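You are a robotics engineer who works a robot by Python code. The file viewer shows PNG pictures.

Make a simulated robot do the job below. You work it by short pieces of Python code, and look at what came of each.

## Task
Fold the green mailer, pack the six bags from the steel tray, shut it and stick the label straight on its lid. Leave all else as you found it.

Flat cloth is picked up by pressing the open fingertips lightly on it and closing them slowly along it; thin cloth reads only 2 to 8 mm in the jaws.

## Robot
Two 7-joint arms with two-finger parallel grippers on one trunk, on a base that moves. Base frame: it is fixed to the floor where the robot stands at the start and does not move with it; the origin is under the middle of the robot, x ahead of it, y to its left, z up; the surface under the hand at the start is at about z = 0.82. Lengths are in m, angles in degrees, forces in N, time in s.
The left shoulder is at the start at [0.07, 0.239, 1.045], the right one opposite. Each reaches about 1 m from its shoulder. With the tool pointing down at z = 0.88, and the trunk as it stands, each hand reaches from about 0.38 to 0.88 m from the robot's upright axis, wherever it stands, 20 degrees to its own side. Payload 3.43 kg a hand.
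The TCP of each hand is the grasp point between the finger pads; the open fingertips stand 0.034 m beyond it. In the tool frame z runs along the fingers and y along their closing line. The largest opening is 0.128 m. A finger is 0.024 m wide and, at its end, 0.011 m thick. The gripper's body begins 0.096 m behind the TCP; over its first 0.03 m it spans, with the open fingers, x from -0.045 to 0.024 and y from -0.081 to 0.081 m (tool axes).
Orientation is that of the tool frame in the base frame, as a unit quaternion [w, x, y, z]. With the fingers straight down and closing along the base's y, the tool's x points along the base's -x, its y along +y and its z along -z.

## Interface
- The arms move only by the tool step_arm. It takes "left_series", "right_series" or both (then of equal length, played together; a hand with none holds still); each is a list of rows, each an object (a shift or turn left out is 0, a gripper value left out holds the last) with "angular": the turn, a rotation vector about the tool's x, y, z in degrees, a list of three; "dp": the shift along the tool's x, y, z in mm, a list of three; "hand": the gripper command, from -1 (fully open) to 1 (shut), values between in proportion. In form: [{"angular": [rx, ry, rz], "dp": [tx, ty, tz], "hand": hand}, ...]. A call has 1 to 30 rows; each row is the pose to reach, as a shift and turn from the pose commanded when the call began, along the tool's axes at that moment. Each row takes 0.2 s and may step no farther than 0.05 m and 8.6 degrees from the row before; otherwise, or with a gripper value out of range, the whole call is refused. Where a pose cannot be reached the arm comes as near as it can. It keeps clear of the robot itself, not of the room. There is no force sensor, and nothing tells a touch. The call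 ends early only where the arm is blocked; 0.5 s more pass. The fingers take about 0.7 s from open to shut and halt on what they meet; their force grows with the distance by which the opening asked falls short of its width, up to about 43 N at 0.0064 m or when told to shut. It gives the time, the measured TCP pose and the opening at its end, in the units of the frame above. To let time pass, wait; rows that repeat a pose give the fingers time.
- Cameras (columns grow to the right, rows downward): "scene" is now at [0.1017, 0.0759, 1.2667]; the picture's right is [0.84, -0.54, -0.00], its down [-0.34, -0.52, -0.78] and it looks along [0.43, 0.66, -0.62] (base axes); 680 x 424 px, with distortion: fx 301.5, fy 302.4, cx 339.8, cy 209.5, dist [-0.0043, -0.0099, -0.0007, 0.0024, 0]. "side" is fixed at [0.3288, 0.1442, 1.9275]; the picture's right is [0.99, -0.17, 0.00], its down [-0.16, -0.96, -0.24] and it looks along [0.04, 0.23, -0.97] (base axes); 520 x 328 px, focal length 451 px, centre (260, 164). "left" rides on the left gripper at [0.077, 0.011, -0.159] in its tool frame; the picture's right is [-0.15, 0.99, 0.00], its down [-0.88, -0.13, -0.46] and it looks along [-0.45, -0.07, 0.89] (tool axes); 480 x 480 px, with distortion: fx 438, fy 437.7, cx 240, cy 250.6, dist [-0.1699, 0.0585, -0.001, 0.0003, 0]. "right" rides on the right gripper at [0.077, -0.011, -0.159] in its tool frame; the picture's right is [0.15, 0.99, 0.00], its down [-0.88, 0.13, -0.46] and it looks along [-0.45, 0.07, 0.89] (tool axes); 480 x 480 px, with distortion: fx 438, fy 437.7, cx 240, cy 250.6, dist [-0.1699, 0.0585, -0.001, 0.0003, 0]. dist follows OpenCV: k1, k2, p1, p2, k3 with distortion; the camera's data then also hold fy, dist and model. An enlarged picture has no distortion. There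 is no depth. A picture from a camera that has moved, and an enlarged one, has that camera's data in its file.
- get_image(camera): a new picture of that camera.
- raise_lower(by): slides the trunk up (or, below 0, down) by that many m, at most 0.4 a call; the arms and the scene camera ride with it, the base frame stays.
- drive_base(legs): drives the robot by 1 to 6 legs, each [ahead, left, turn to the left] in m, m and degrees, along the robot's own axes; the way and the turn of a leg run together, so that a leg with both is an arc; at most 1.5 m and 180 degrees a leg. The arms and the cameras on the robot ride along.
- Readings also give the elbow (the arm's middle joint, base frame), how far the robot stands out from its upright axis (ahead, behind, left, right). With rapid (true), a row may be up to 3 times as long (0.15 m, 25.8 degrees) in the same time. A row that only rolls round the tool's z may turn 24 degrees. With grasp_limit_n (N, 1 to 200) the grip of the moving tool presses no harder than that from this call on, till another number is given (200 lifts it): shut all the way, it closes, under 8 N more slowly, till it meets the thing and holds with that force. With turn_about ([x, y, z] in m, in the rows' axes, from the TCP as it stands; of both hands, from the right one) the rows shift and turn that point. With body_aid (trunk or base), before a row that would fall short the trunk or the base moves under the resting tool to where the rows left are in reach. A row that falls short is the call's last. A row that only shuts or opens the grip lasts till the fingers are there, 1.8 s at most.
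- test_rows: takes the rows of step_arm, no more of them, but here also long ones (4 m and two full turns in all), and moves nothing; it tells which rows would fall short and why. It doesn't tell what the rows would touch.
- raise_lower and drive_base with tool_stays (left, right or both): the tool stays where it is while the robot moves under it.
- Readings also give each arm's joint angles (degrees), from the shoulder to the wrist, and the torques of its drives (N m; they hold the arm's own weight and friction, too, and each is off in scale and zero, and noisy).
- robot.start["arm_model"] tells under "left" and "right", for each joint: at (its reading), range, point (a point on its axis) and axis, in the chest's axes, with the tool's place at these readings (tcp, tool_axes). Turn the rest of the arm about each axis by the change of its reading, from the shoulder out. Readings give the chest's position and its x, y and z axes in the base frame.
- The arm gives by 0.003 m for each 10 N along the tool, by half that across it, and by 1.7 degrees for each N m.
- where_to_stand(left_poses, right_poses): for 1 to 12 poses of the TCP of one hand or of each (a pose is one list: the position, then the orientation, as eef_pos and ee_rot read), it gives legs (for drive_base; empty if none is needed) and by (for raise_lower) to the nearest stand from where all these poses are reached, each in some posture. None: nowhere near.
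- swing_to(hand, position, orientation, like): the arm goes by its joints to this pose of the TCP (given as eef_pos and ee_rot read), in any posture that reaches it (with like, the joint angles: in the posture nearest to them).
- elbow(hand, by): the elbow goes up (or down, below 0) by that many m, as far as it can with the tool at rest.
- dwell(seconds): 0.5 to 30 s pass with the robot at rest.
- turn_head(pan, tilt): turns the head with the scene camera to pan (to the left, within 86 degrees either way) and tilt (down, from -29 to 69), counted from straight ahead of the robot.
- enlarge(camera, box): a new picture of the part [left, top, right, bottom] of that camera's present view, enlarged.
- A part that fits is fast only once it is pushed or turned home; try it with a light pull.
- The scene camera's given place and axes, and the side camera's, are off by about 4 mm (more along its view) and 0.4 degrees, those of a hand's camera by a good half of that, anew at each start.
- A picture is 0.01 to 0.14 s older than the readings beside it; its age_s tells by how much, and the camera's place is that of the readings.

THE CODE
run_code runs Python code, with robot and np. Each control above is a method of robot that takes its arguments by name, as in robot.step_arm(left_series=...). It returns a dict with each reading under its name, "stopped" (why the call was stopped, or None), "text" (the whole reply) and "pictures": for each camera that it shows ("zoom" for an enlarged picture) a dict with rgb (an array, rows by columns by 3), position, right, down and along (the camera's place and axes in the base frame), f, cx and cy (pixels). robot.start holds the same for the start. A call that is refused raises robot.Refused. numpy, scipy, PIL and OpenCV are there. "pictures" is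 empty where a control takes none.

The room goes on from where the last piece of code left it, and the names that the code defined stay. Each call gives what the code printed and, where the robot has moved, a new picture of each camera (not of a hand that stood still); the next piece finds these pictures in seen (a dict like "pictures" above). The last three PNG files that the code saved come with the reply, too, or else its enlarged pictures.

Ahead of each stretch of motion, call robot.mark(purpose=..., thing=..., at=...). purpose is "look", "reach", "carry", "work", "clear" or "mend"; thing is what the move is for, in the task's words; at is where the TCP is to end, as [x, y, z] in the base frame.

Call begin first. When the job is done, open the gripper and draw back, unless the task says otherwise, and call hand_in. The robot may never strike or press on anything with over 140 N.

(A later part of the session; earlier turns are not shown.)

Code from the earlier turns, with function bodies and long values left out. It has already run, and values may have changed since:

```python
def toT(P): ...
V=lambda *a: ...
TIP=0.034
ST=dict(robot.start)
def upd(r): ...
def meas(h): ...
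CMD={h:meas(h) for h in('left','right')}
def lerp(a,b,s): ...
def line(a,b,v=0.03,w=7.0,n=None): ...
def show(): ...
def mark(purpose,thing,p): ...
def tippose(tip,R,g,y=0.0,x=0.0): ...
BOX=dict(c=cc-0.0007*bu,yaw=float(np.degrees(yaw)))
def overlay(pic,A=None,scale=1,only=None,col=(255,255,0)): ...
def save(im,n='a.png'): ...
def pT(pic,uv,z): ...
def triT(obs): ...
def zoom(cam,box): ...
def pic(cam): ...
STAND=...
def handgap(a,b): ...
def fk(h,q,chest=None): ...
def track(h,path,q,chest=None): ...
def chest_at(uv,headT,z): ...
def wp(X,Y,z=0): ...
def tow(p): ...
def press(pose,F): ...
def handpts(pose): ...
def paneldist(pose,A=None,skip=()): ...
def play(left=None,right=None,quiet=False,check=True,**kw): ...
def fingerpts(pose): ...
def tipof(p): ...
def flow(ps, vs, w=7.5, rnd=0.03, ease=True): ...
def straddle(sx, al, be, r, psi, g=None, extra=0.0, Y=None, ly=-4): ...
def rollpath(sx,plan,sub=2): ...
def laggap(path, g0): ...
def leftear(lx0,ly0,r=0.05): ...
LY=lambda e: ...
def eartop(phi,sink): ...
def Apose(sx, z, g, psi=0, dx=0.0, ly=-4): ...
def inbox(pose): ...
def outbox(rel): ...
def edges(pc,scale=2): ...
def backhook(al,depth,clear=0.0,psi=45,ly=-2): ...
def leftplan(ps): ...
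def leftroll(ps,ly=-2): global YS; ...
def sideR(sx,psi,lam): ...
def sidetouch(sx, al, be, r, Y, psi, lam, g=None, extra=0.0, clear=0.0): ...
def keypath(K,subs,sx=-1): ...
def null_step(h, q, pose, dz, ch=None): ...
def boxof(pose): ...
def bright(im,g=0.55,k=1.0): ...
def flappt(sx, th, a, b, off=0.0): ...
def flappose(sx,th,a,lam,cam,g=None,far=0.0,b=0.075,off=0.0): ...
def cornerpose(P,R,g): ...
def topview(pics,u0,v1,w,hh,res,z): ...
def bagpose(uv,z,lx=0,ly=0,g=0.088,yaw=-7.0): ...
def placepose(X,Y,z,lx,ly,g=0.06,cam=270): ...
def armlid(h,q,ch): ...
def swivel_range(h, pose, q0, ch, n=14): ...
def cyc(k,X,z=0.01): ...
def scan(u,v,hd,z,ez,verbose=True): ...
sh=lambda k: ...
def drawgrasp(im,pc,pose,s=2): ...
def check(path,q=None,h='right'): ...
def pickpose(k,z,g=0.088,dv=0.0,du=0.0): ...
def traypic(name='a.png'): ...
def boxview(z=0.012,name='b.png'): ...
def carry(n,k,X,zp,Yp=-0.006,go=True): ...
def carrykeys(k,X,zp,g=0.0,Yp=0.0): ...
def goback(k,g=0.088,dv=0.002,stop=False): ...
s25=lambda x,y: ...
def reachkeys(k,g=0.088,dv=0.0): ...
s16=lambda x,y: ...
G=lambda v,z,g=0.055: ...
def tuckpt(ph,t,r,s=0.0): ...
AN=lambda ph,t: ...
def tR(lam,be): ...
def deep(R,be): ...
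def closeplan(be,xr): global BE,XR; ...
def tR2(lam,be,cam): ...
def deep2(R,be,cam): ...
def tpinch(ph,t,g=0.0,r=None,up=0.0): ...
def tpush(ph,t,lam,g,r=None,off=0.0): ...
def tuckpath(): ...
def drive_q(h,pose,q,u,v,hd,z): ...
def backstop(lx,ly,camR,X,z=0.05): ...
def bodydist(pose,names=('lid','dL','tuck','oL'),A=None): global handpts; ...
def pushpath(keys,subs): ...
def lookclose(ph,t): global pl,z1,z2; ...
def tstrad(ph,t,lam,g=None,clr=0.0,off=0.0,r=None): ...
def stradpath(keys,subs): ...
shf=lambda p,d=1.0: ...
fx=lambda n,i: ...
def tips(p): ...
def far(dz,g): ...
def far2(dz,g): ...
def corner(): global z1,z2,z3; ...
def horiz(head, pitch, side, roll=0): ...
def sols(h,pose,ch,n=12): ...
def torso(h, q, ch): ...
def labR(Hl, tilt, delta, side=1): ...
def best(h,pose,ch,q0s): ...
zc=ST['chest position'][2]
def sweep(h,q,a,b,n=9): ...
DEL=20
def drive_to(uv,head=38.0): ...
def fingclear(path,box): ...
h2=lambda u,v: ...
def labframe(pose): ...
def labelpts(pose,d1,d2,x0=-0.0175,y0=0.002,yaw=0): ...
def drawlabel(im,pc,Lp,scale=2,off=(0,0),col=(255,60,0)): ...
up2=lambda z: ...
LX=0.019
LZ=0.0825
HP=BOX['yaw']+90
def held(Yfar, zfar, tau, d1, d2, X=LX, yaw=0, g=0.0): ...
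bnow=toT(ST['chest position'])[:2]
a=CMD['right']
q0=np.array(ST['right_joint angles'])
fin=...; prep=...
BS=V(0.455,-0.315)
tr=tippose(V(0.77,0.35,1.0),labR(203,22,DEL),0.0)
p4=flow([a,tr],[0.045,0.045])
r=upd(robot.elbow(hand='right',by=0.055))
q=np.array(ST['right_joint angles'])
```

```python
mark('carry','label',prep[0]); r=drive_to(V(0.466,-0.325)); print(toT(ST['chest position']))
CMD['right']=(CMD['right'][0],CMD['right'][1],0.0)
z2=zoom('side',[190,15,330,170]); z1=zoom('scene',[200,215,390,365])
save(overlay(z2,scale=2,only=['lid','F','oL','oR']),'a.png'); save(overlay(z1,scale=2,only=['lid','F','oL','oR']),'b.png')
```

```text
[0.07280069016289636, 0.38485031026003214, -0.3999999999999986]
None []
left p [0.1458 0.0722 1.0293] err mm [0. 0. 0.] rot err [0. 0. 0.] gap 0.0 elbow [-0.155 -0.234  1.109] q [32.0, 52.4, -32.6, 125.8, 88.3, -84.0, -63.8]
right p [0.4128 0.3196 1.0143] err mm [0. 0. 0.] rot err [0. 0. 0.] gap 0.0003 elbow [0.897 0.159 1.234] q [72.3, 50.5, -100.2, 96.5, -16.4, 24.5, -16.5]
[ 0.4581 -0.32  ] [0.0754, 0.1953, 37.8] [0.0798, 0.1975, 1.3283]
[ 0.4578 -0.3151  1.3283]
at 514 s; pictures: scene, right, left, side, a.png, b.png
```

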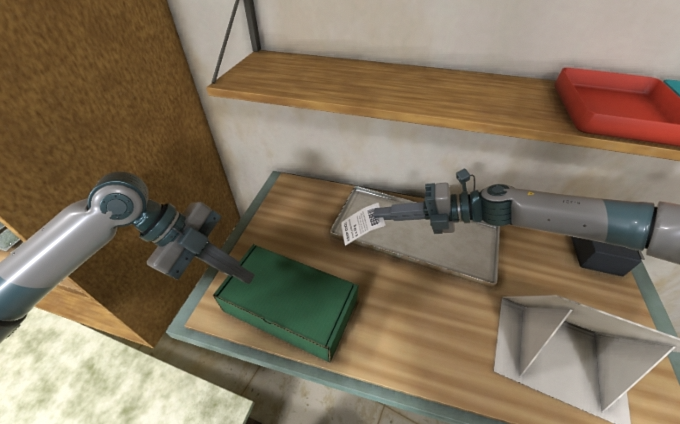

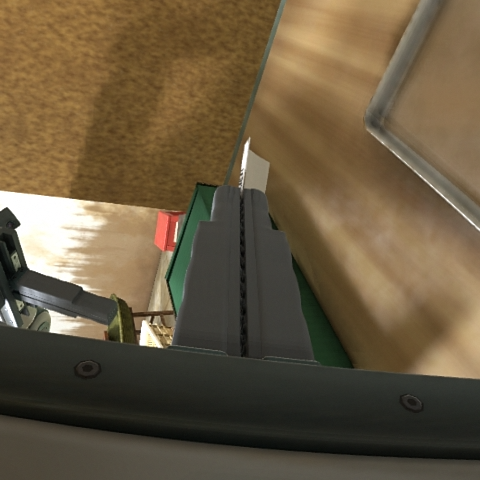

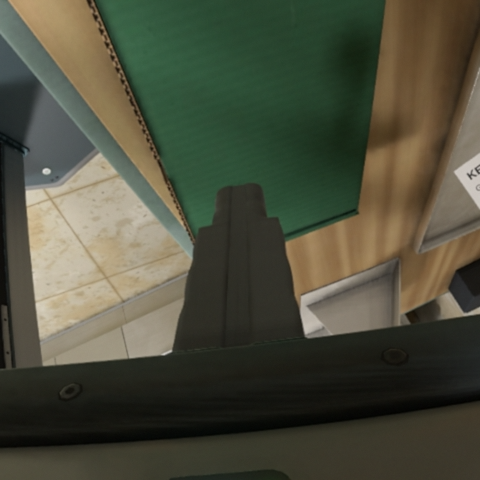

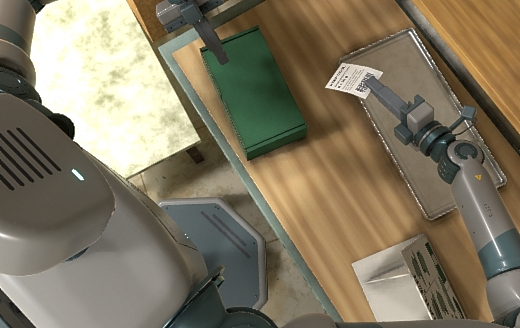

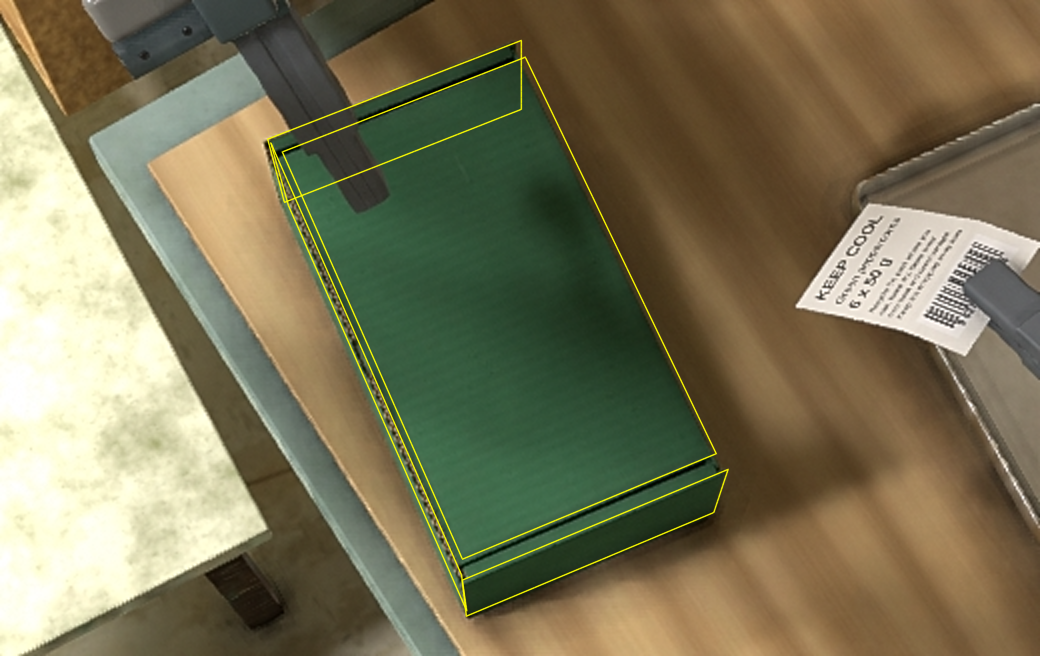

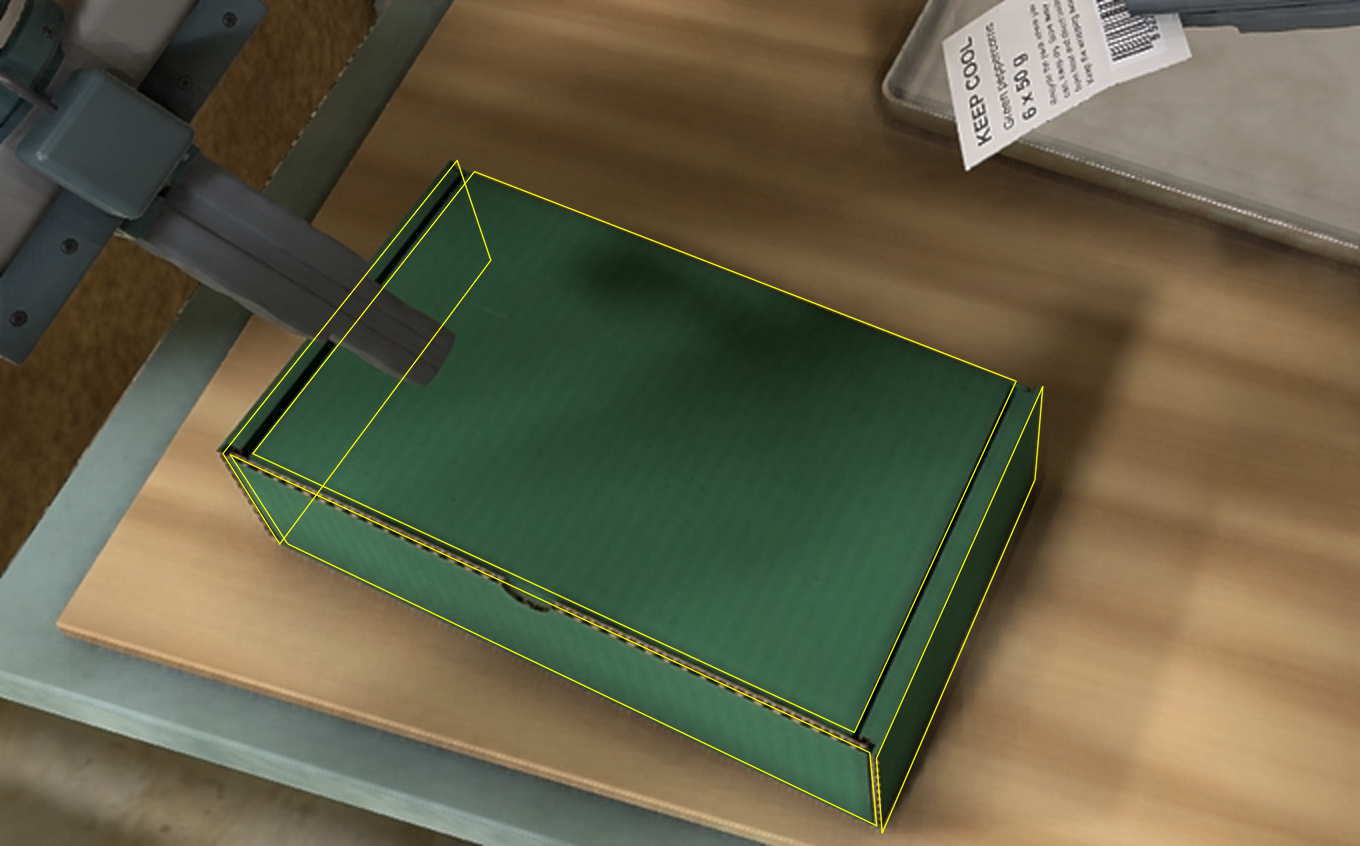

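```python
o,F=labframe(meas('right'))
for n,a_,b_ in[('far right',(865,205),(943,40)),('far left',(796,306),(967,169)),('held left',(966,355),(1191,58))]:
    X,e=triT([(z2,h2(*a_)),(z1,h2(*b_))]); print(n,((X-o)@F).round(4),e)
zr1=zoom('right',[100,90,340,330]); save(drawlabel(up2(zr1),zr1,labelpts(meas('right'),15,2,-0.017,0.0045),off=V(1.5,-2)),'c.png')
zA=zoom('side',[232,105,322,162]); zB=zoom('side',[190,18,280,75])
save(bright(up2(zA),0.6),'a.png'); save(bright(up2(zB),0.6),'b.png')
```

```text
far right [ 0.0918 -0.0253 -0.0127] [0.0006 0.0006]
far left [ 0.0936  0.0442 -0.0189] [0.0005 0.0005]
held left [-0.0144  0.0419 -0.0014] [0.0002 0.0002]
at 514 s; pictures: c.png, a.png, b.png
```

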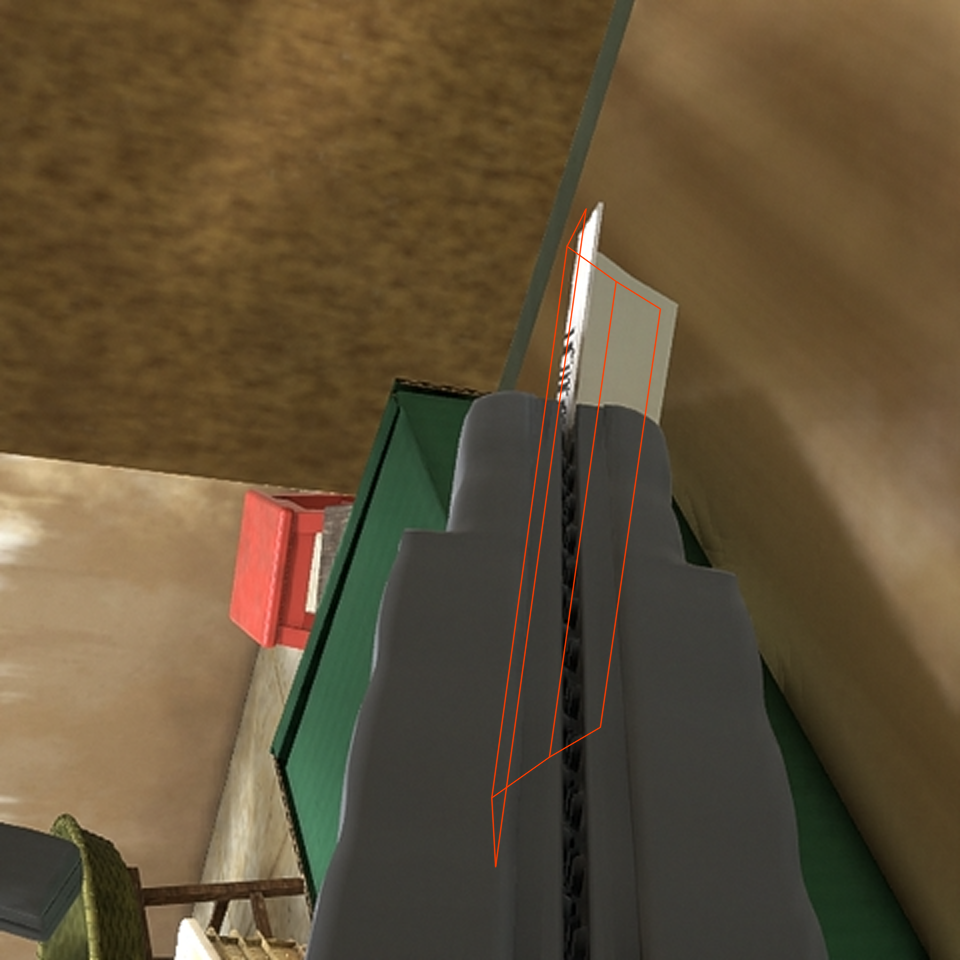

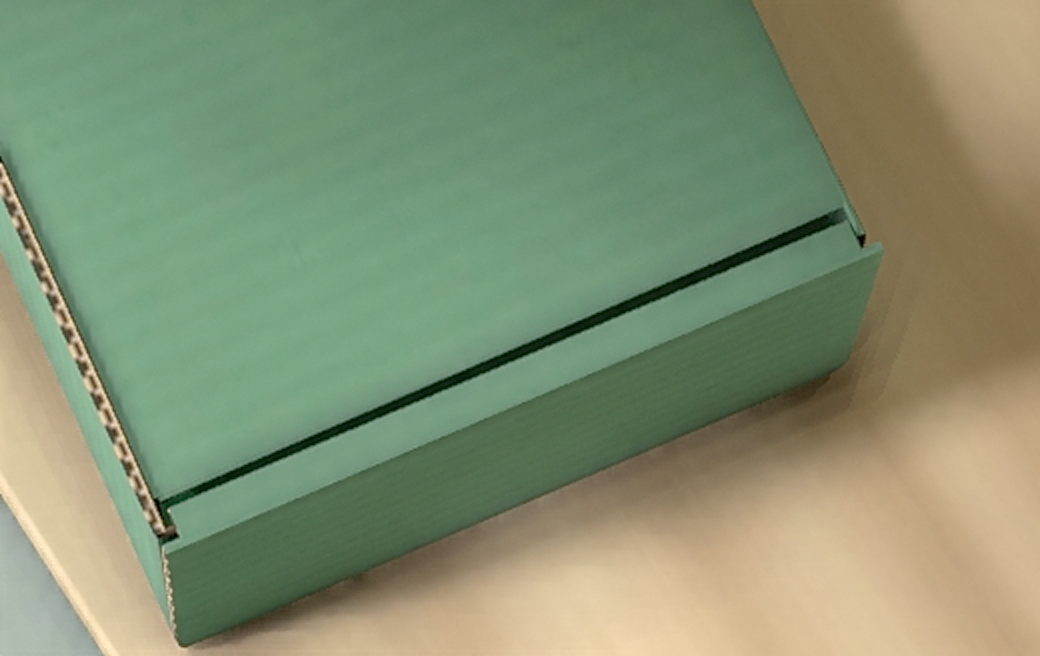

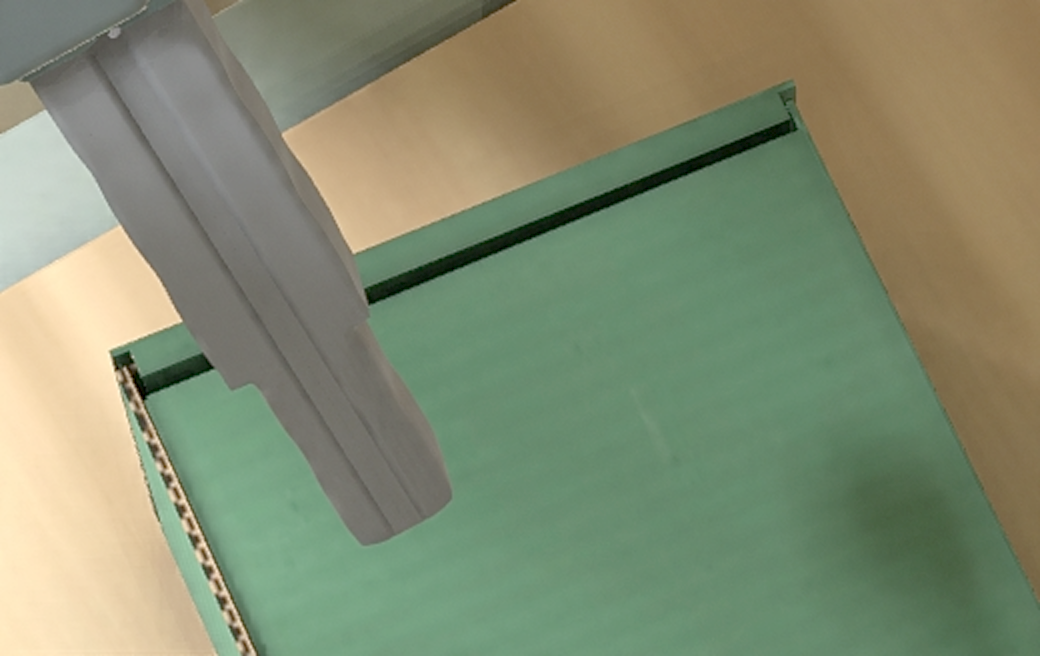

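```python
zt=0.835+0.082
C4=np.array([tow(pT(z,h2(*uv),zt)[0]) for z,uv in[(zA,(163,548)),(zA,(883,244)),(zB,(793,80)),(zB,(110,350))]]); print(C4.round(4))
dx=(C4[0]+C4[1]-C4[2]-C4[3]); dy=(C4[1]+C4[2]-C4[0]-C4[3]); print('yaw',np.degrees(np.arctan2(dx[1],dx[0])),np.degrees(np.arctan2(-dy[0],dy[1])),C4.mean(0))
C5=np.array([tow(pT(z1,h2(*uv),zt)[0]) for uv in[(879,761),(1043,388),(452,161),(218,451)]]); print(C5.round(4))
dx=(C5[0]+C5[1]-C5[2]-C5[3]); dy=(C5[1]+C5[2]-C5[0]-C5[3]); print('yaw',np.degrees(np.arctan2(dx[1],dx[0])),np.degrees(np.arctan2(-dy[0],dy[1])),C5.mean(0))
prep=held(-0.0545,LZ+0.016,18,15,2,yaw=0.4)
a=CMD['right']; via=(prep[0]+V(0.03,0.04,0.035),prep[1],0.0); via=(via[0],lerp(a,prep,0.85)[1],0.0)
p5=flow([a,via,prep],[0.04,0.035,0.015],rnd=0.04)
q=check(p5); print(q.round()); print([round(float(labelpts(p,15,2,-0.017,0.0045)[...,2].min()-0.835),3) for p in p5])
lp=labelpts(prep,15,2,-0.017,0.0045).reshape(-1,3); print('label to left fingers',np.linalg.norm(fingerpts(meas('left'))[:,None]-lp[None],axis=2).min())
```

```text
[[ 0.1467 -0.0816  0.082 ]
 [ 0.1459  0.0788  0.082 ]
 [-0.1443  0.0764  0.082 ]
 [-0.1434 -0.0831  0.082 ]]
yaw 0.38772586246500956 0.299518942992573 [ 0.0012 -0.0024  0.082 ]
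[[ 0.1466 -0.0814  0.082 ]
 [ 0.1457  0.0791  0.082 ]
 [-0.146   0.0785  0.082 ]
 [-0.1466 -0.0808  0.082 ]]
yaw 0.00919743168518518 0.03839940809047583 [-0.0001 -0.0011  0.082 ]
10 rows; ik 0.0 margins [ 95.  36.  44.  49. 143.  38. 146.] {'shelf': 0.033, 'stand': 0.081, 'unit': 0.482} arm-lid 0.32 panels {} other hand 0.079 elbow end [0.638 0.218 1.194]
[  73.   13. -103.   63.  -21.   77.  -26.]
[0.115, 0.117, 0.12, 0.123, 0.125, 0.128, 0.128, 0.118, 0.103, 0.099]
label to left fingers 0.05819020668669374
at 514 s; pictures: none, as the robot has not moved
```

```python
prep=held(-0.0545,LZ+0.016,18,15,2,yaw=0.2)
bestp=None
for d,s in((V(0.04,0.01,0.02),0.7),(V(0.04,0.0,0.015),0.6),(V(0.03,0.01,0.015),0.75),(V(0.05,0.02,0.015),0.6)):
    via=(prep[0]+d,lerp(a,prep,s)[1],0.0); p5=flow([a,via,prep],[0.04,0.035,0.018],rnd=0.04)
    Q,e,mg,cl=track('right',p5,np.array(ST['right_joint angles'])); zl=min(labelpts(p,15,2,-0.017,0.0045)[...,2].min()-0.835 for p in p5)
    print(len(p5),round(e,3),cl['shelf'],cl['stand'],round(zl,3))
    if zl>0.097 and (bestp is None or cl['shelf']>bestp[0]): bestp=(cl['shelf'],p5)
p5=bestp[1]; check(p5)
mark('carry','label',prep[0]); play(right=p5)
def looklab():
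    global z1,z2,zl,zr1
    z2=zoom('side',[205,45,315,135]); z1=zoom('scene',[225,220,365,330]); zl=pic('left'); zr1=zoom('right',[100,90,340,330])
    save(bright(up2(z2),0.8),'a.png'); save(bright(up2(z1),0.8),'b.png'); save(up2(zl),'c.png')
looklab()
```

```text
9 0.0 0.055 0.077 0.099
10 0.0 0.059 0.074 0.099
9 0.0 0.055 0.076 0.099
9 0.0 0.057 0.074 0.099
10 rows; ik 0.0 margins [ 96.  37.  43.  48. 143.  38. 145.] {'shelf': 0.059, 'stand': 0.074, 'unit': 0.482} arm-lid 0.313 panels {} other hand 0.08 elbow end [0.639 0.218 1.196]
left p [0.1447 0.0724 1.0286] err mm [-1.1  0.2 -0.7] rot err [ 0.2 -0.1 -0. ] gap 0.0 elbow [-0.155 -0.233  1.108] q [32.2, 52.4, -32.5, 126.0, 88.5, -84.1, -63.5]
right p [0.2527 0.1708 0.9913] err mm [-0.8  1.6 -0.5] rot err [ 0.3 -0.3 -0.2] gap 0.0003 elbow [0.642 0.218 1.198] q [73.1, 14.4, -103.3, 64.4, -21.2, 76.0, -26.0]
at 518 s; pictures: scene, right, side, a.png, b.png, c.png
```

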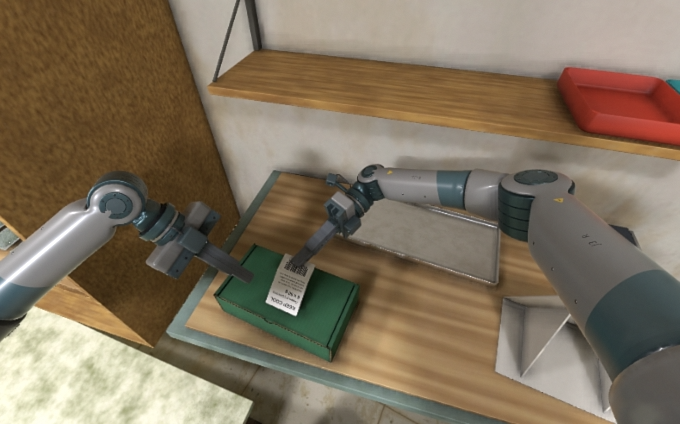

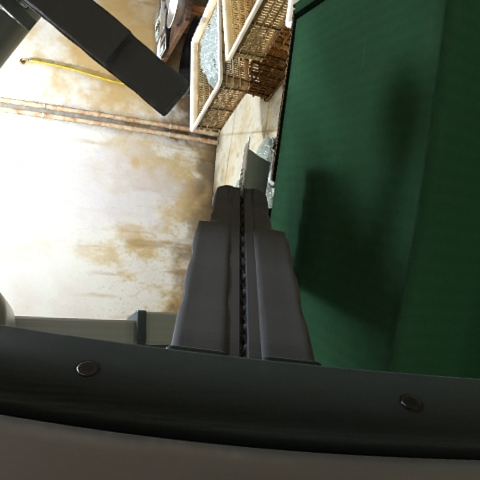

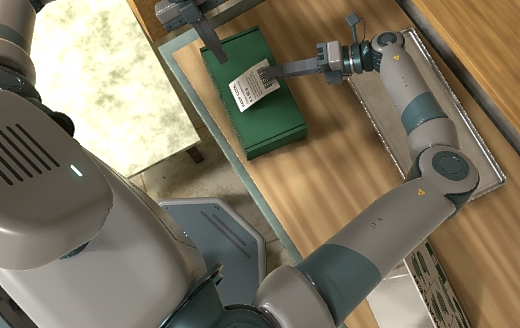

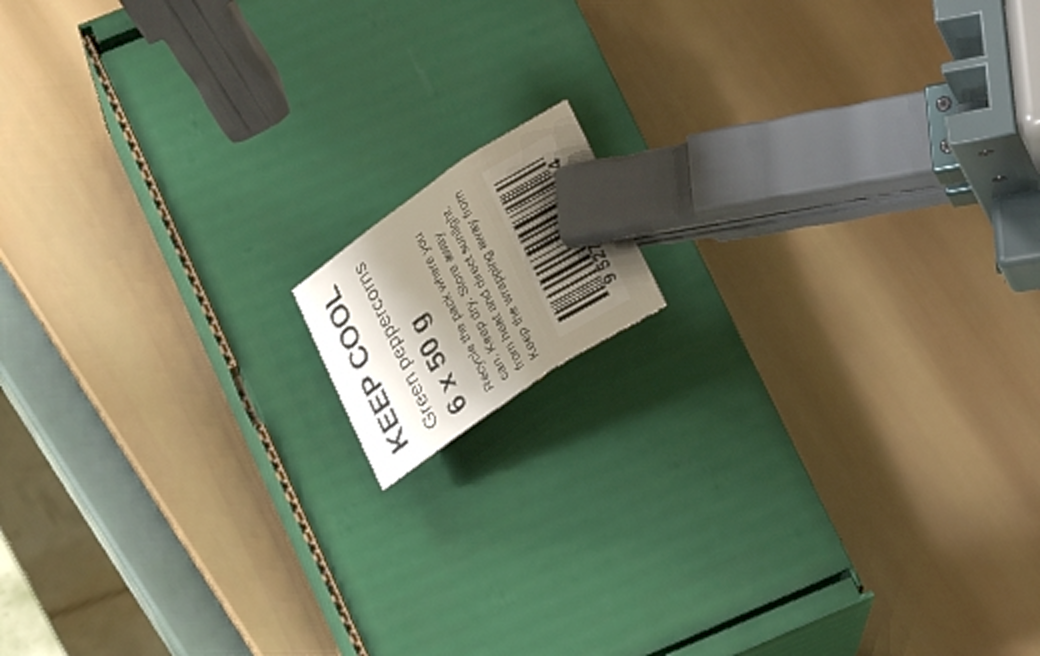

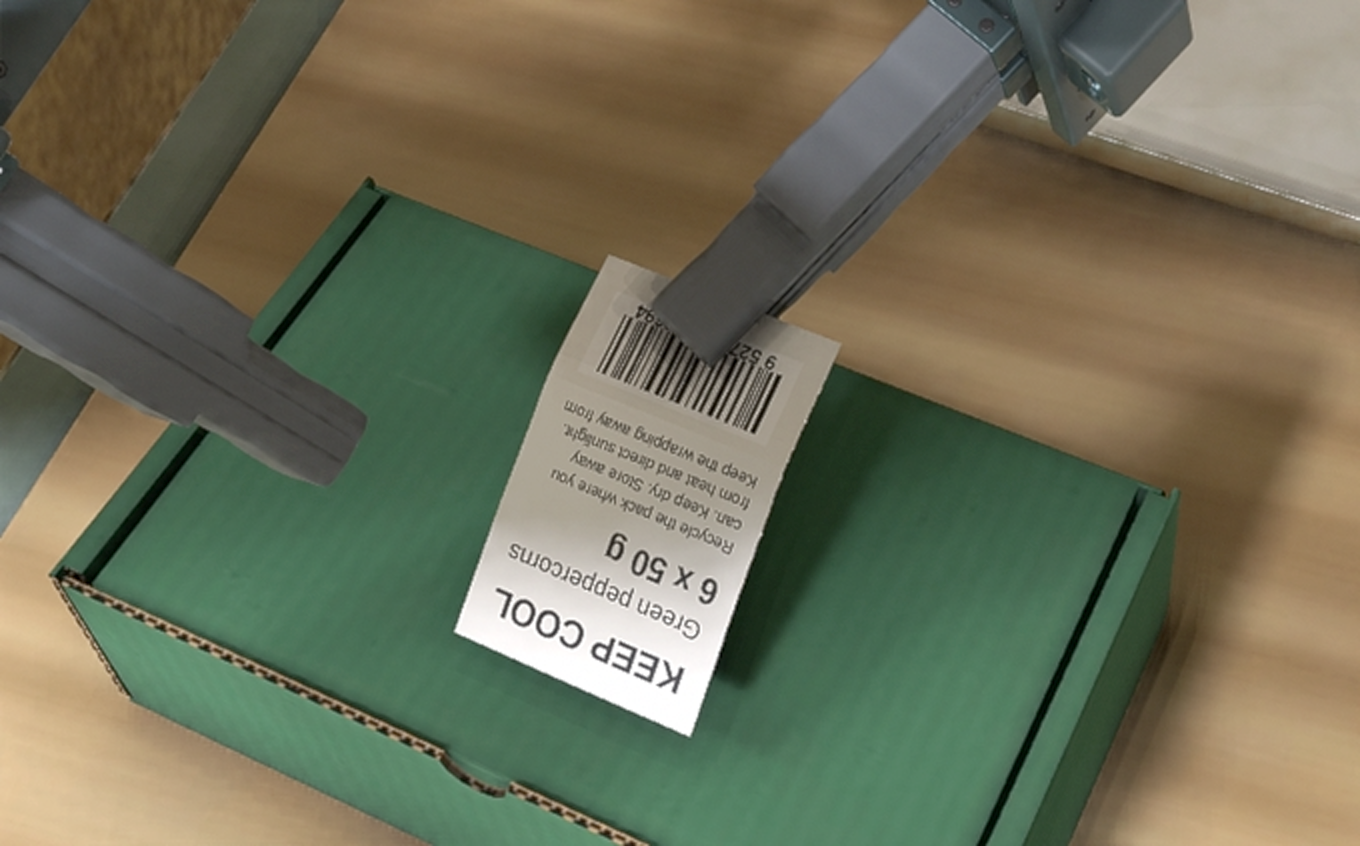

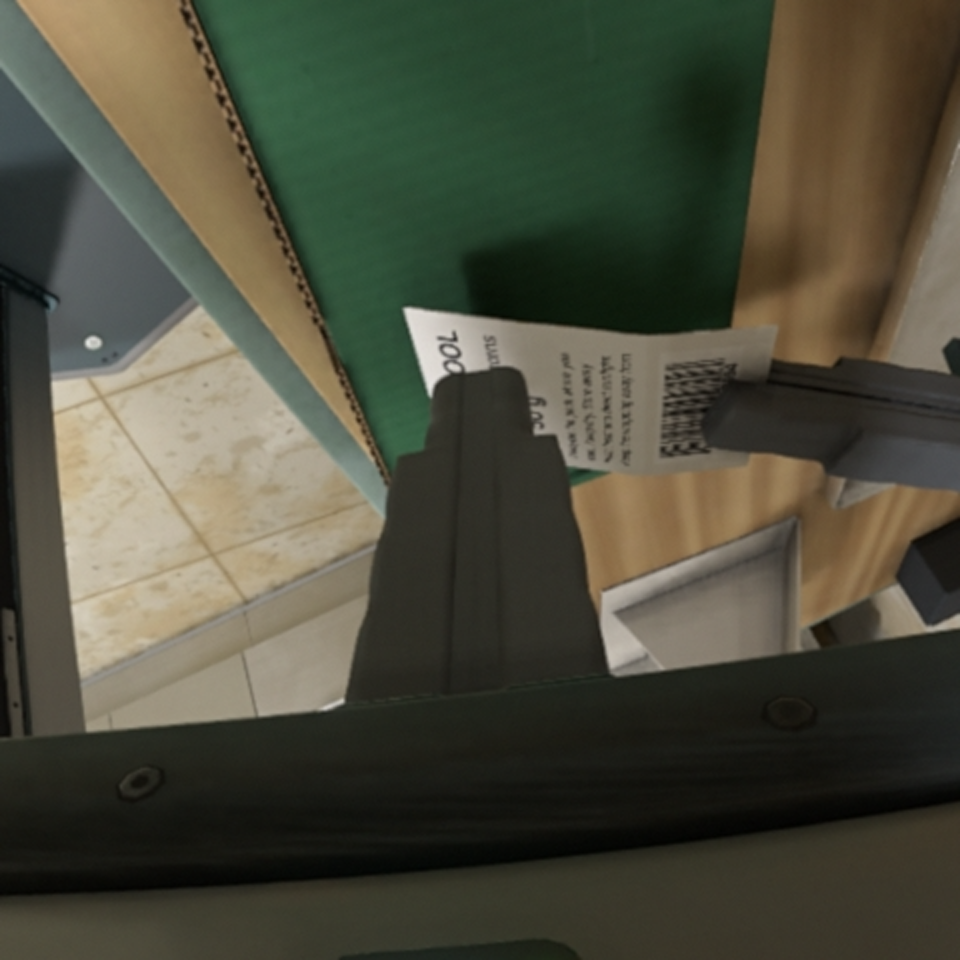

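```python
O={'farL':[(z2,(291,291)),(z1,(454,631)),(zl,(403,307))],'farR':[(z2,(384,490)),(z1,(692,737))],'heldL':[(z2,(567,99)),(z1,(608,255)),(zl,(779,326))],'heldR':[(z2,(667,305)),(z1,(840,343)),(zl,(748,463))]}
Pm=labelpts(meas('right'),15,2,-0.017,0.0045); print('model',tow(Pm[:,3]).round(4),tow(Pm[:,0]).round(4))
K={}
for n,ob in O.items():
    X,e=triT([(z,h2(*uv)) for z,uv in ob]); K[n]=tow(X); print(n,K[n].round(4),e)
for z,i in((z2,0),(z1,1)):
    A={n:tow(pT(z,h2(*O[n][i][1]),0.835+(0.099 if 'far' in n else Pm[:,0,2].mean()-0.835))[0]) for n in O}
    print({k:v.round(4).tolist() for k,v in A.items()})
    d1=A['farR']-A['farL']; d2=A['heldR']-A['heldL']; d3=A['heldL']+A['heldR']-A['farL']-A['farR']
    print('yaw',np.degrees(np.arctan2(d1[1],d1[0])).round(2),np.degrees(np.arctan2(d2[1],d2[0])).round(2),np.degrees(np.arctan2(-d3[0],d3[1])).round(2))
```

```text
model [[ 0.0555 -0.0527  0.0975]
 [-0.0199 -0.0527  0.0972]] [[ 0.0553  0.0451  0.1517]
 [-0.0201  0.0451  0.1514]]
farL [-0.0215 -0.0549  0.0958] [0.0017 0.0024 0.0014]
farR [ 0.0562 -0.0547  0.1011] [0.0013 0.0013]
heldL [-0.022   0.0425  0.151 ] [0.0007 0.0019 0.0016]
heldR [0.053  0.0435 0.15  ] [0.001  0.002  0.0015]
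{'farL': [-0.0183, -0.0559, 0.099], 'farR': [0.0569, -0.0547, 0.099], 'heldL': [-0.021, 0.0425, 0.1516], 'heldR': [0.0546, 0.043, 0.1516]}
yaw 0.87 0.4 1.44
{'farL': [-0.0217, -0.0538, 0.099], 'farR': [0.0542, -0.0537, 0.099], 'heldL': [-0.023, 0.0441, 0.1516], 'heldR': [0.0521, 0.0446, 0.1516]}
yaw 0.11 0.34 0.99
at 518 s; pictures: none, as the robot has not moved
```

```python
YF=-0.0553; YAW=-0.25; ZF=0.0805
a=CMD['right']
pr_=[held(YF,ZF+0.011,18.5,15,2,yaw=YAW),held(YF,ZF+0.003,19,15,2,yaw=YAW)]+[held(YF,ZF,20,15-2*k,2-k,yaw=YAW) for k in(1.5,4,6.5,9,11,12.2)]
for p in pr_: print(tipof(p).round(4),round(fingerpts(p)[:,2].min()-0.835,4))
RL=tR2(0,-32,180)
def dab(X,Y,z): 
    # pose whose lowest fingertip edge is centred on W(X,Y,z)
    c=min([V(x,0,TIP) for x in(-.011,.011)],key=lambda q:(RL@q)[2]); return (wp(X,Y,z)-RL@c,RL,0.0)
XL=0.0175
hov=dab(XL,-0.037,0.103); l=CMD['left']; l=(l[0],l[1],0.0)
pl_=flow([l,dab(-0.02,-0.05,0.135),hov],[0.016,0.016,0.012],rnd=0.03); print(len(pl_),len(pr_))
pl_=[l]*max(0,len(pr_)+1-len(pl_))+pl_
check(pr_); check(pl_,h='left')
ks=[(15,2),(15,2)]+[(15-2*k,2-k) for k in(1.5,4,6.5,9,11,12.2)]
for i,p in enumerate(pl_):
    j=min(i,len(pr_)-1); lp=labelpts(pr_[j],*ks[j],-0.017,0.0045); G=np.array([lp[0,k]*(1-s)*(1-t)+lp[1,k]*s*(1-t)+lp[0,k+1]*(1-s)*t+lp[1,k+1]*s*t for k in range(3) for s in np.linspace(0,1,9) for t in np.linspace(0,1,5)])
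    print(i,round(np.linalg.norm(fingerpts(p)[:,None]-G[None],axis=2).min(),3),round(handgap(p,pr_[j]),3),end=' | ')
```

```text
[0.0149 0.0262 0.1406] 0.1294
[0.0149 0.0258 0.1333] 0.1221
[0.0149 0.0277 0.1277] 0.1164
[0.0149 0.0317 0.1205] 0.1092
[0.0149 0.0348 0.1129] 0.1017
[0.0149 0.0371 0.1051] 0.0938
[0.0149 0.0382 0.0986] 0.0874
[0.0149 0.0386 0.0947] 0.0835
8 8
8 rows; ik 0.0 margins [ 97.  35.  43.  53. 141.  36. 141.] {'shelf': 0.064, 'stand': 0.07, 'unit': 0.482} arm-lid 0.305 panels {'B': (0.01, 7), 'lid': (0.002, 7)} other hand 0.081 elbow end [0.623 0.207 1.169]
9 rows; ik 0.0 margins [ 99.  62. 103.  19.  75.  22. 108.] {'shelf': 0.192, 'stand': 0.459, 'unit': 0.158} arm-lid 0.183 panels {} other hand 0.043 elbow end [-0.096 -0.157  1.066]
0 0.061 0.08 | 1 0.06 0.078 | 2 0.053 0.074 | 3 0.048 0.074 | 4 0.043 0.071 | 5 0.038 0.068 | 6 0.031 0.064 | 7 0.025 0.06 | 8 0.022 0.058 |
at 518 s; pictures: none, as the robot has not moved
```

```python
pr_[-1]=held(YF,ZF,20,15-2*11.8,2-11.8,yaw=YAW)
mark('carry','label',pr_[-1][0]); play(left=pl_,right=pr_)
looklab()
```

```text
left p [0.2197 0.0785 0.9721] err mm [-1.9  0.2 -0.6] rot err [ 0.3 -0.1  0.1] gap 0.0 elbow [-0.096 -0.161  1.067] q [37.1, 39.9, -44.5, 119.9, 83.8, -91.9, -51.1]
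right p [0.2564 0.1811 0.9394] err mm [ 0.2  1.5 -2.6] rot err [ 0.2 -0.2 -0.1] gap 0.0003 elbow [0.628 0.206 1.172] q [69.5, 12.3, -103.6, 57.1, -23.8, 77.8, -30.4]
at 520 s; pictures: scene, right, left, side, a.png, b.png, c.png
```

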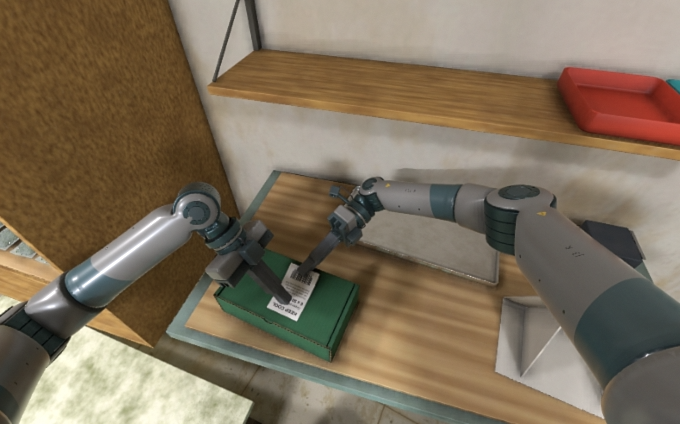

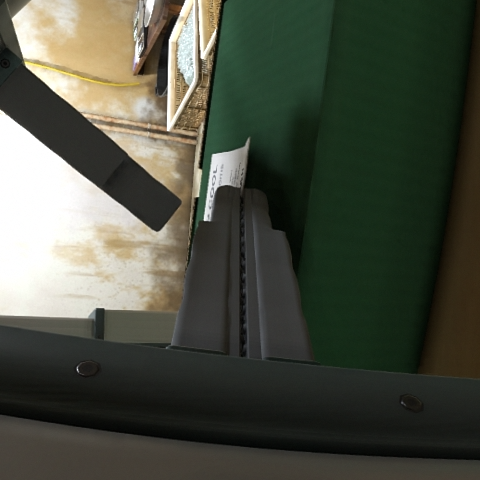

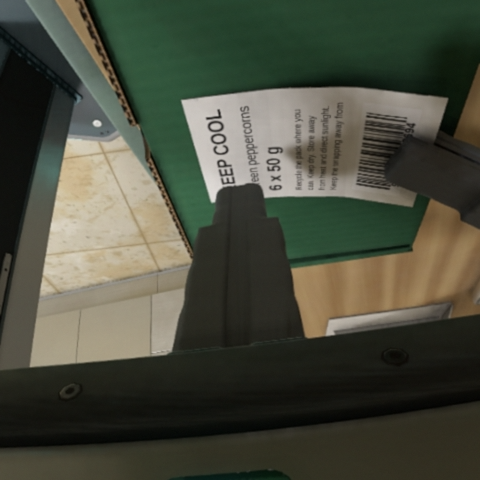

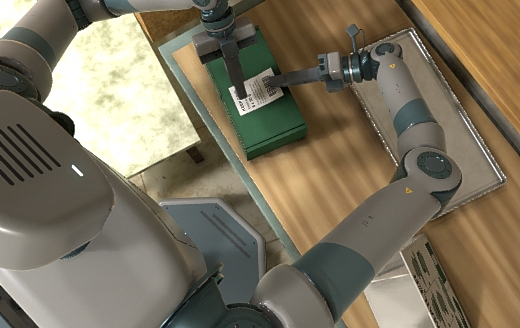

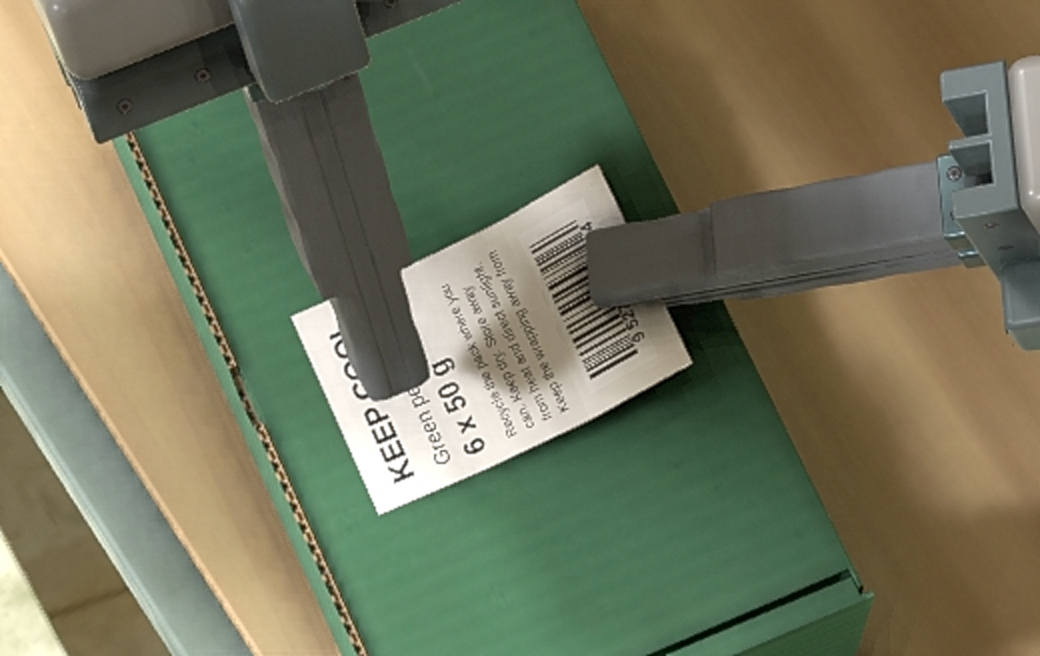

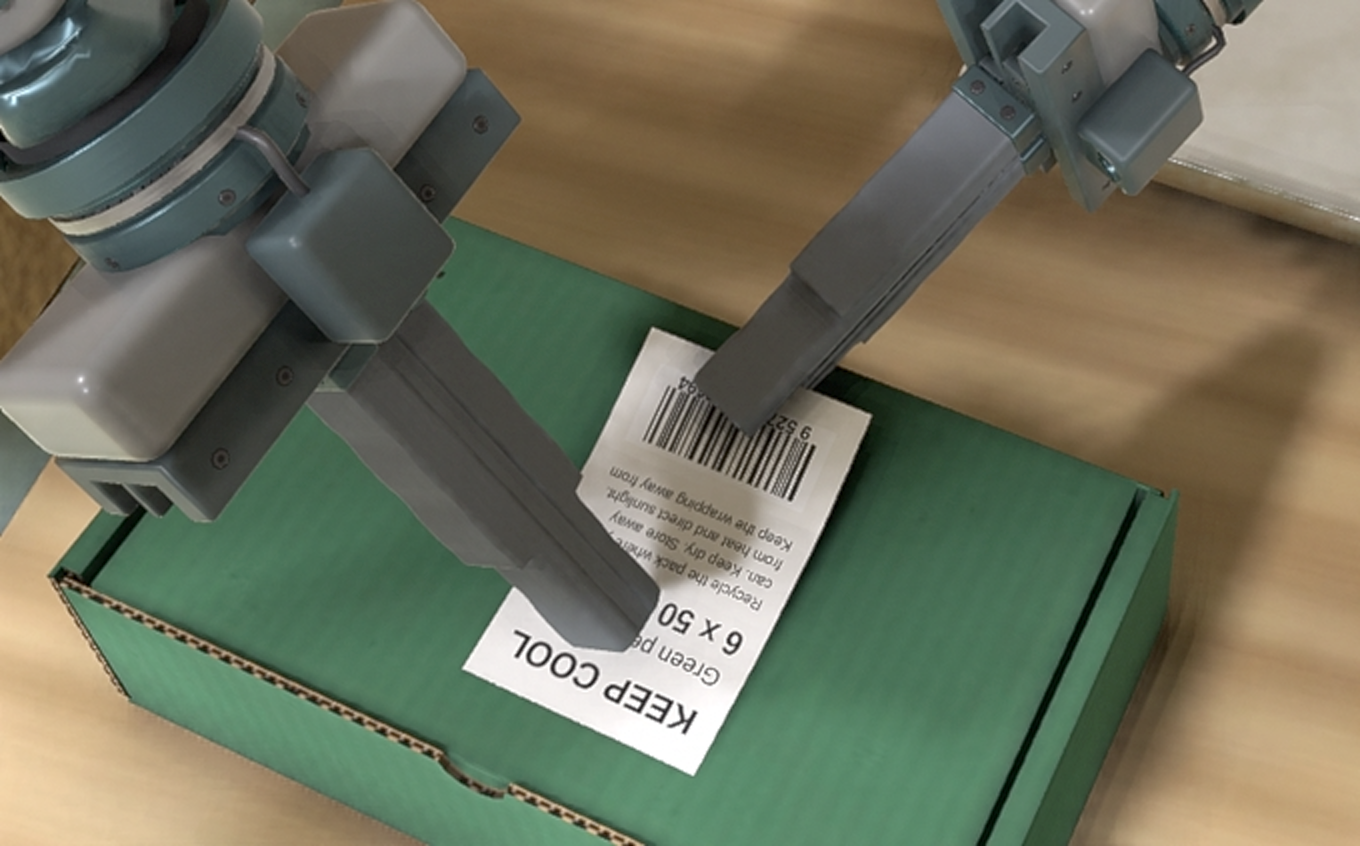

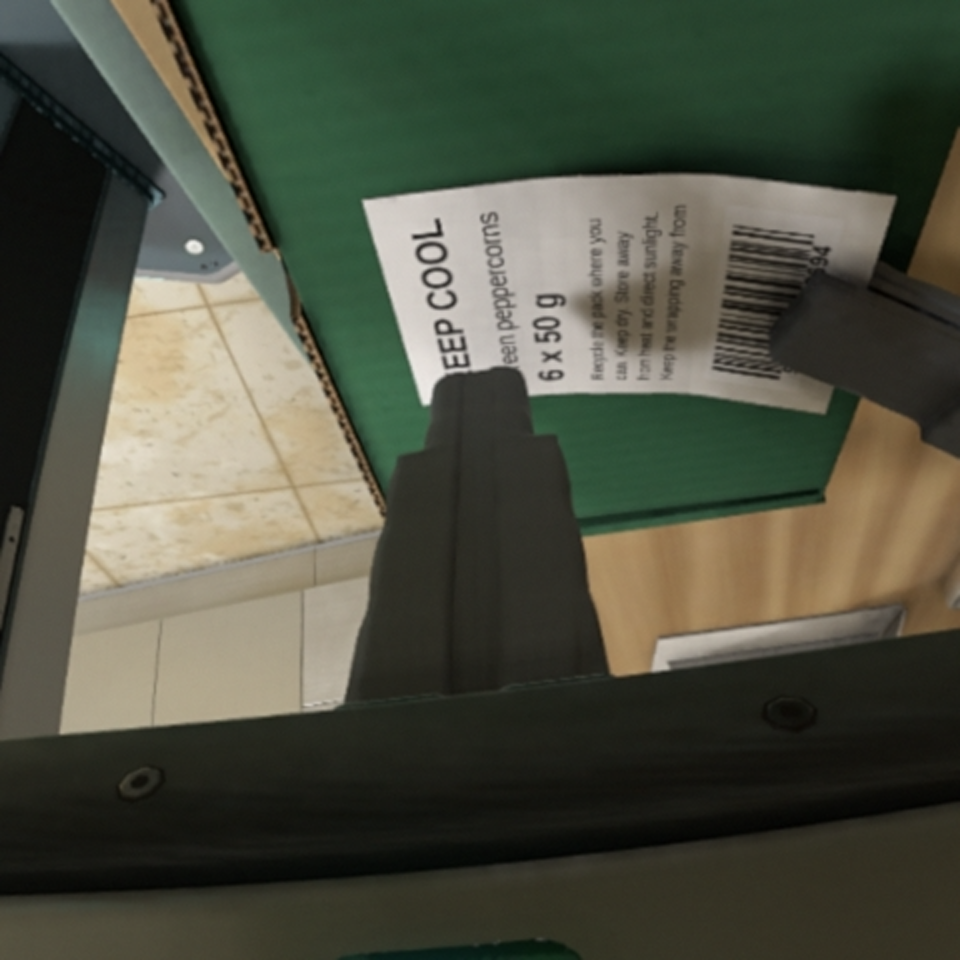

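```python
O={'farL':[(z2,(290,317)),(z1,(462,668)),(zl,(362,200))],'farR':[(z2,(379,514)),(z1,(695,775))],'heldL':[(z2,(598,165)),(z1,(651,327)),(zl,(896,196))],'heldR':[(z2,(692,365)),(z1,(873,414)),(zl,(826,414))]}
for n,ob in O.items():
    X,e=triT([(z,h2(*uv)) for z,uv in ob]); K[n]=tow(X); print(n,K[n].round(4),e)
for z,i in((z2,0),(z1,1)):
    A={n:tow(pT(z,h2(*O[n][i][1]),0.835+(0.080 if 'far' in n else 0.0995))[0]) for n in O}
    print({k:v.round(4).tolist() for k,v in A.items()})
    d1=A['farR']-A['farL']; d2=A['heldR']-A['heldL']; d3=A['heldL']+A['heldR']-A['farL']-A['farR']
    print('yaw',np.degrees(np.arctan2(d1[1],d1[0])).round(2),np.degrees(np.arctan2(d2[1],d2[0])).round(2),np.degrees(np.arctan2(-d3[0],d3[1])).round(2))
```

```text
farL [-0.0202 -0.0564  0.0793] [0.002  0.0019 0.0003]
farR [ 0.0574 -0.0577  0.085 ] [0.0013 0.0013]
heldL [-0.02    0.0537  0.1007] [0.0013 0.0018 0.0009]
heldR [0.0561 0.054  0.1004] [0.0016 0.0019 0.0005]
{'farL': [-0.0181, -0.0577, 0.08], 'farR': [0.0571, -0.0574, 0.08], 'heldL': [-0.0191, 0.0535, 0.0995], 'heldR': [0.0572, 0.0532, 0.0995]}
yaw 0.22 -0.28 0.25
{'farL': [-0.0215, -0.0553, 0.08], 'farR': [0.0545, -0.0556, 0.08], 'heldL': [-0.0221, 0.056, 0.0995], 'heldR': [0.0544, 0.0561, 0.0995]}
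yaw -0.29 0.07 0.16
at 520 s; pictures: none, as the robot has not moved
```

```python
XL=0.0195
pC=press(dab(XL,-0.037,0.0797),10)
pl_=[dab(XL,-0.037,0.094),dab(XL,-0.037,0.085),dab(XL,-0.037,0.080),pC]
mark('work','label (press it on the lid)',pC[0]); play(left=pl_)
a=CMD['right']; o,F=labframe(a); ax,n=F[:,0],F[:,2]
pr_=[(a[0]+n*0.004,a[1],0.0),(a[0]+n*0.007,a[1],0.012),(a[0]+n*0.007-ax*0.004,a[1],0.012),(a[0]+n*0.007-ax*0.016,a[1],0.012),(a[0]+n*0.007-ax*0.032,a[1],0.012),(a[0]+n*0.008-ax*0.05,a[1],0.012),(a[0]+n*0.009-ax*0.06,a[1],0.012)]
check(pr_); print([round(fingerpts(p)[:,2].min()-0.835,4) for p in pr_])
mark('clear','label',pr_[-1][0]); play(right=pr_)
looklab()
```

```text
left p [0.2238 0.0784 0.9478] err mm [-0.5  0.5  1. ] rot err [ 0.3 -0.1  0.1] gap 0.0 elbow [-0.096 -0.167  1.057] q [35.1, 39.6, -45.6, 118.4, 81.5, -90.1, -53.2]
right p [0.2563 0.1807 0.9395] err mm [ 0.1  1.1 -2.5] rot err [ 0.2 -0.3  0. ] gap 0.0003 elbow [0.628 0.205 1.17 ] q [69.5, 12.3, -103.6, 57.1, -23.8, 77.8, -30.5]
7 rows; ik 0.0 margins [ 99.  32.  43.  41. 140.  26. 140.] {'shelf': 0.061, 'stand': 0.069, 'unit': 0.483} arm-lid 0.307 panels {'B': (0.012, 1), 'lid': (0.004, 1)} other hand 0.051 elbow end [0.601 0.209 1.183]
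[np.float64(0.0885), np.float64(0.0857), np.float64(0.0871), np.float64(0.0912), np.float64(0.0966), np.float64(0.1037), np.float64(0.1081)]
left p [0.2239 0.0784 0.9477] err mm [-0.4  0.5  0.9] rot err [ 0.3 -0.3  0.1] gap 0.0 elbow [-0.097 -0.168  1.057] q [34.9, 39.5, -45.7, 118.2, 81.2, -89.9, -53.5]
right p [0.2641 0.2337 0.9694] err mm [-0.8  1.5 -1.5] rot err [ 0.1 -0.2 -0.1] gap 0.0119 elbow [0.604 0.208 1.191] q [71.6, 9.2, -103.1, 44.3, -22.0, 88.3, -32.1]
at 523 s; pictures: scene, right, left, side, a.png, b.png, c.png
```

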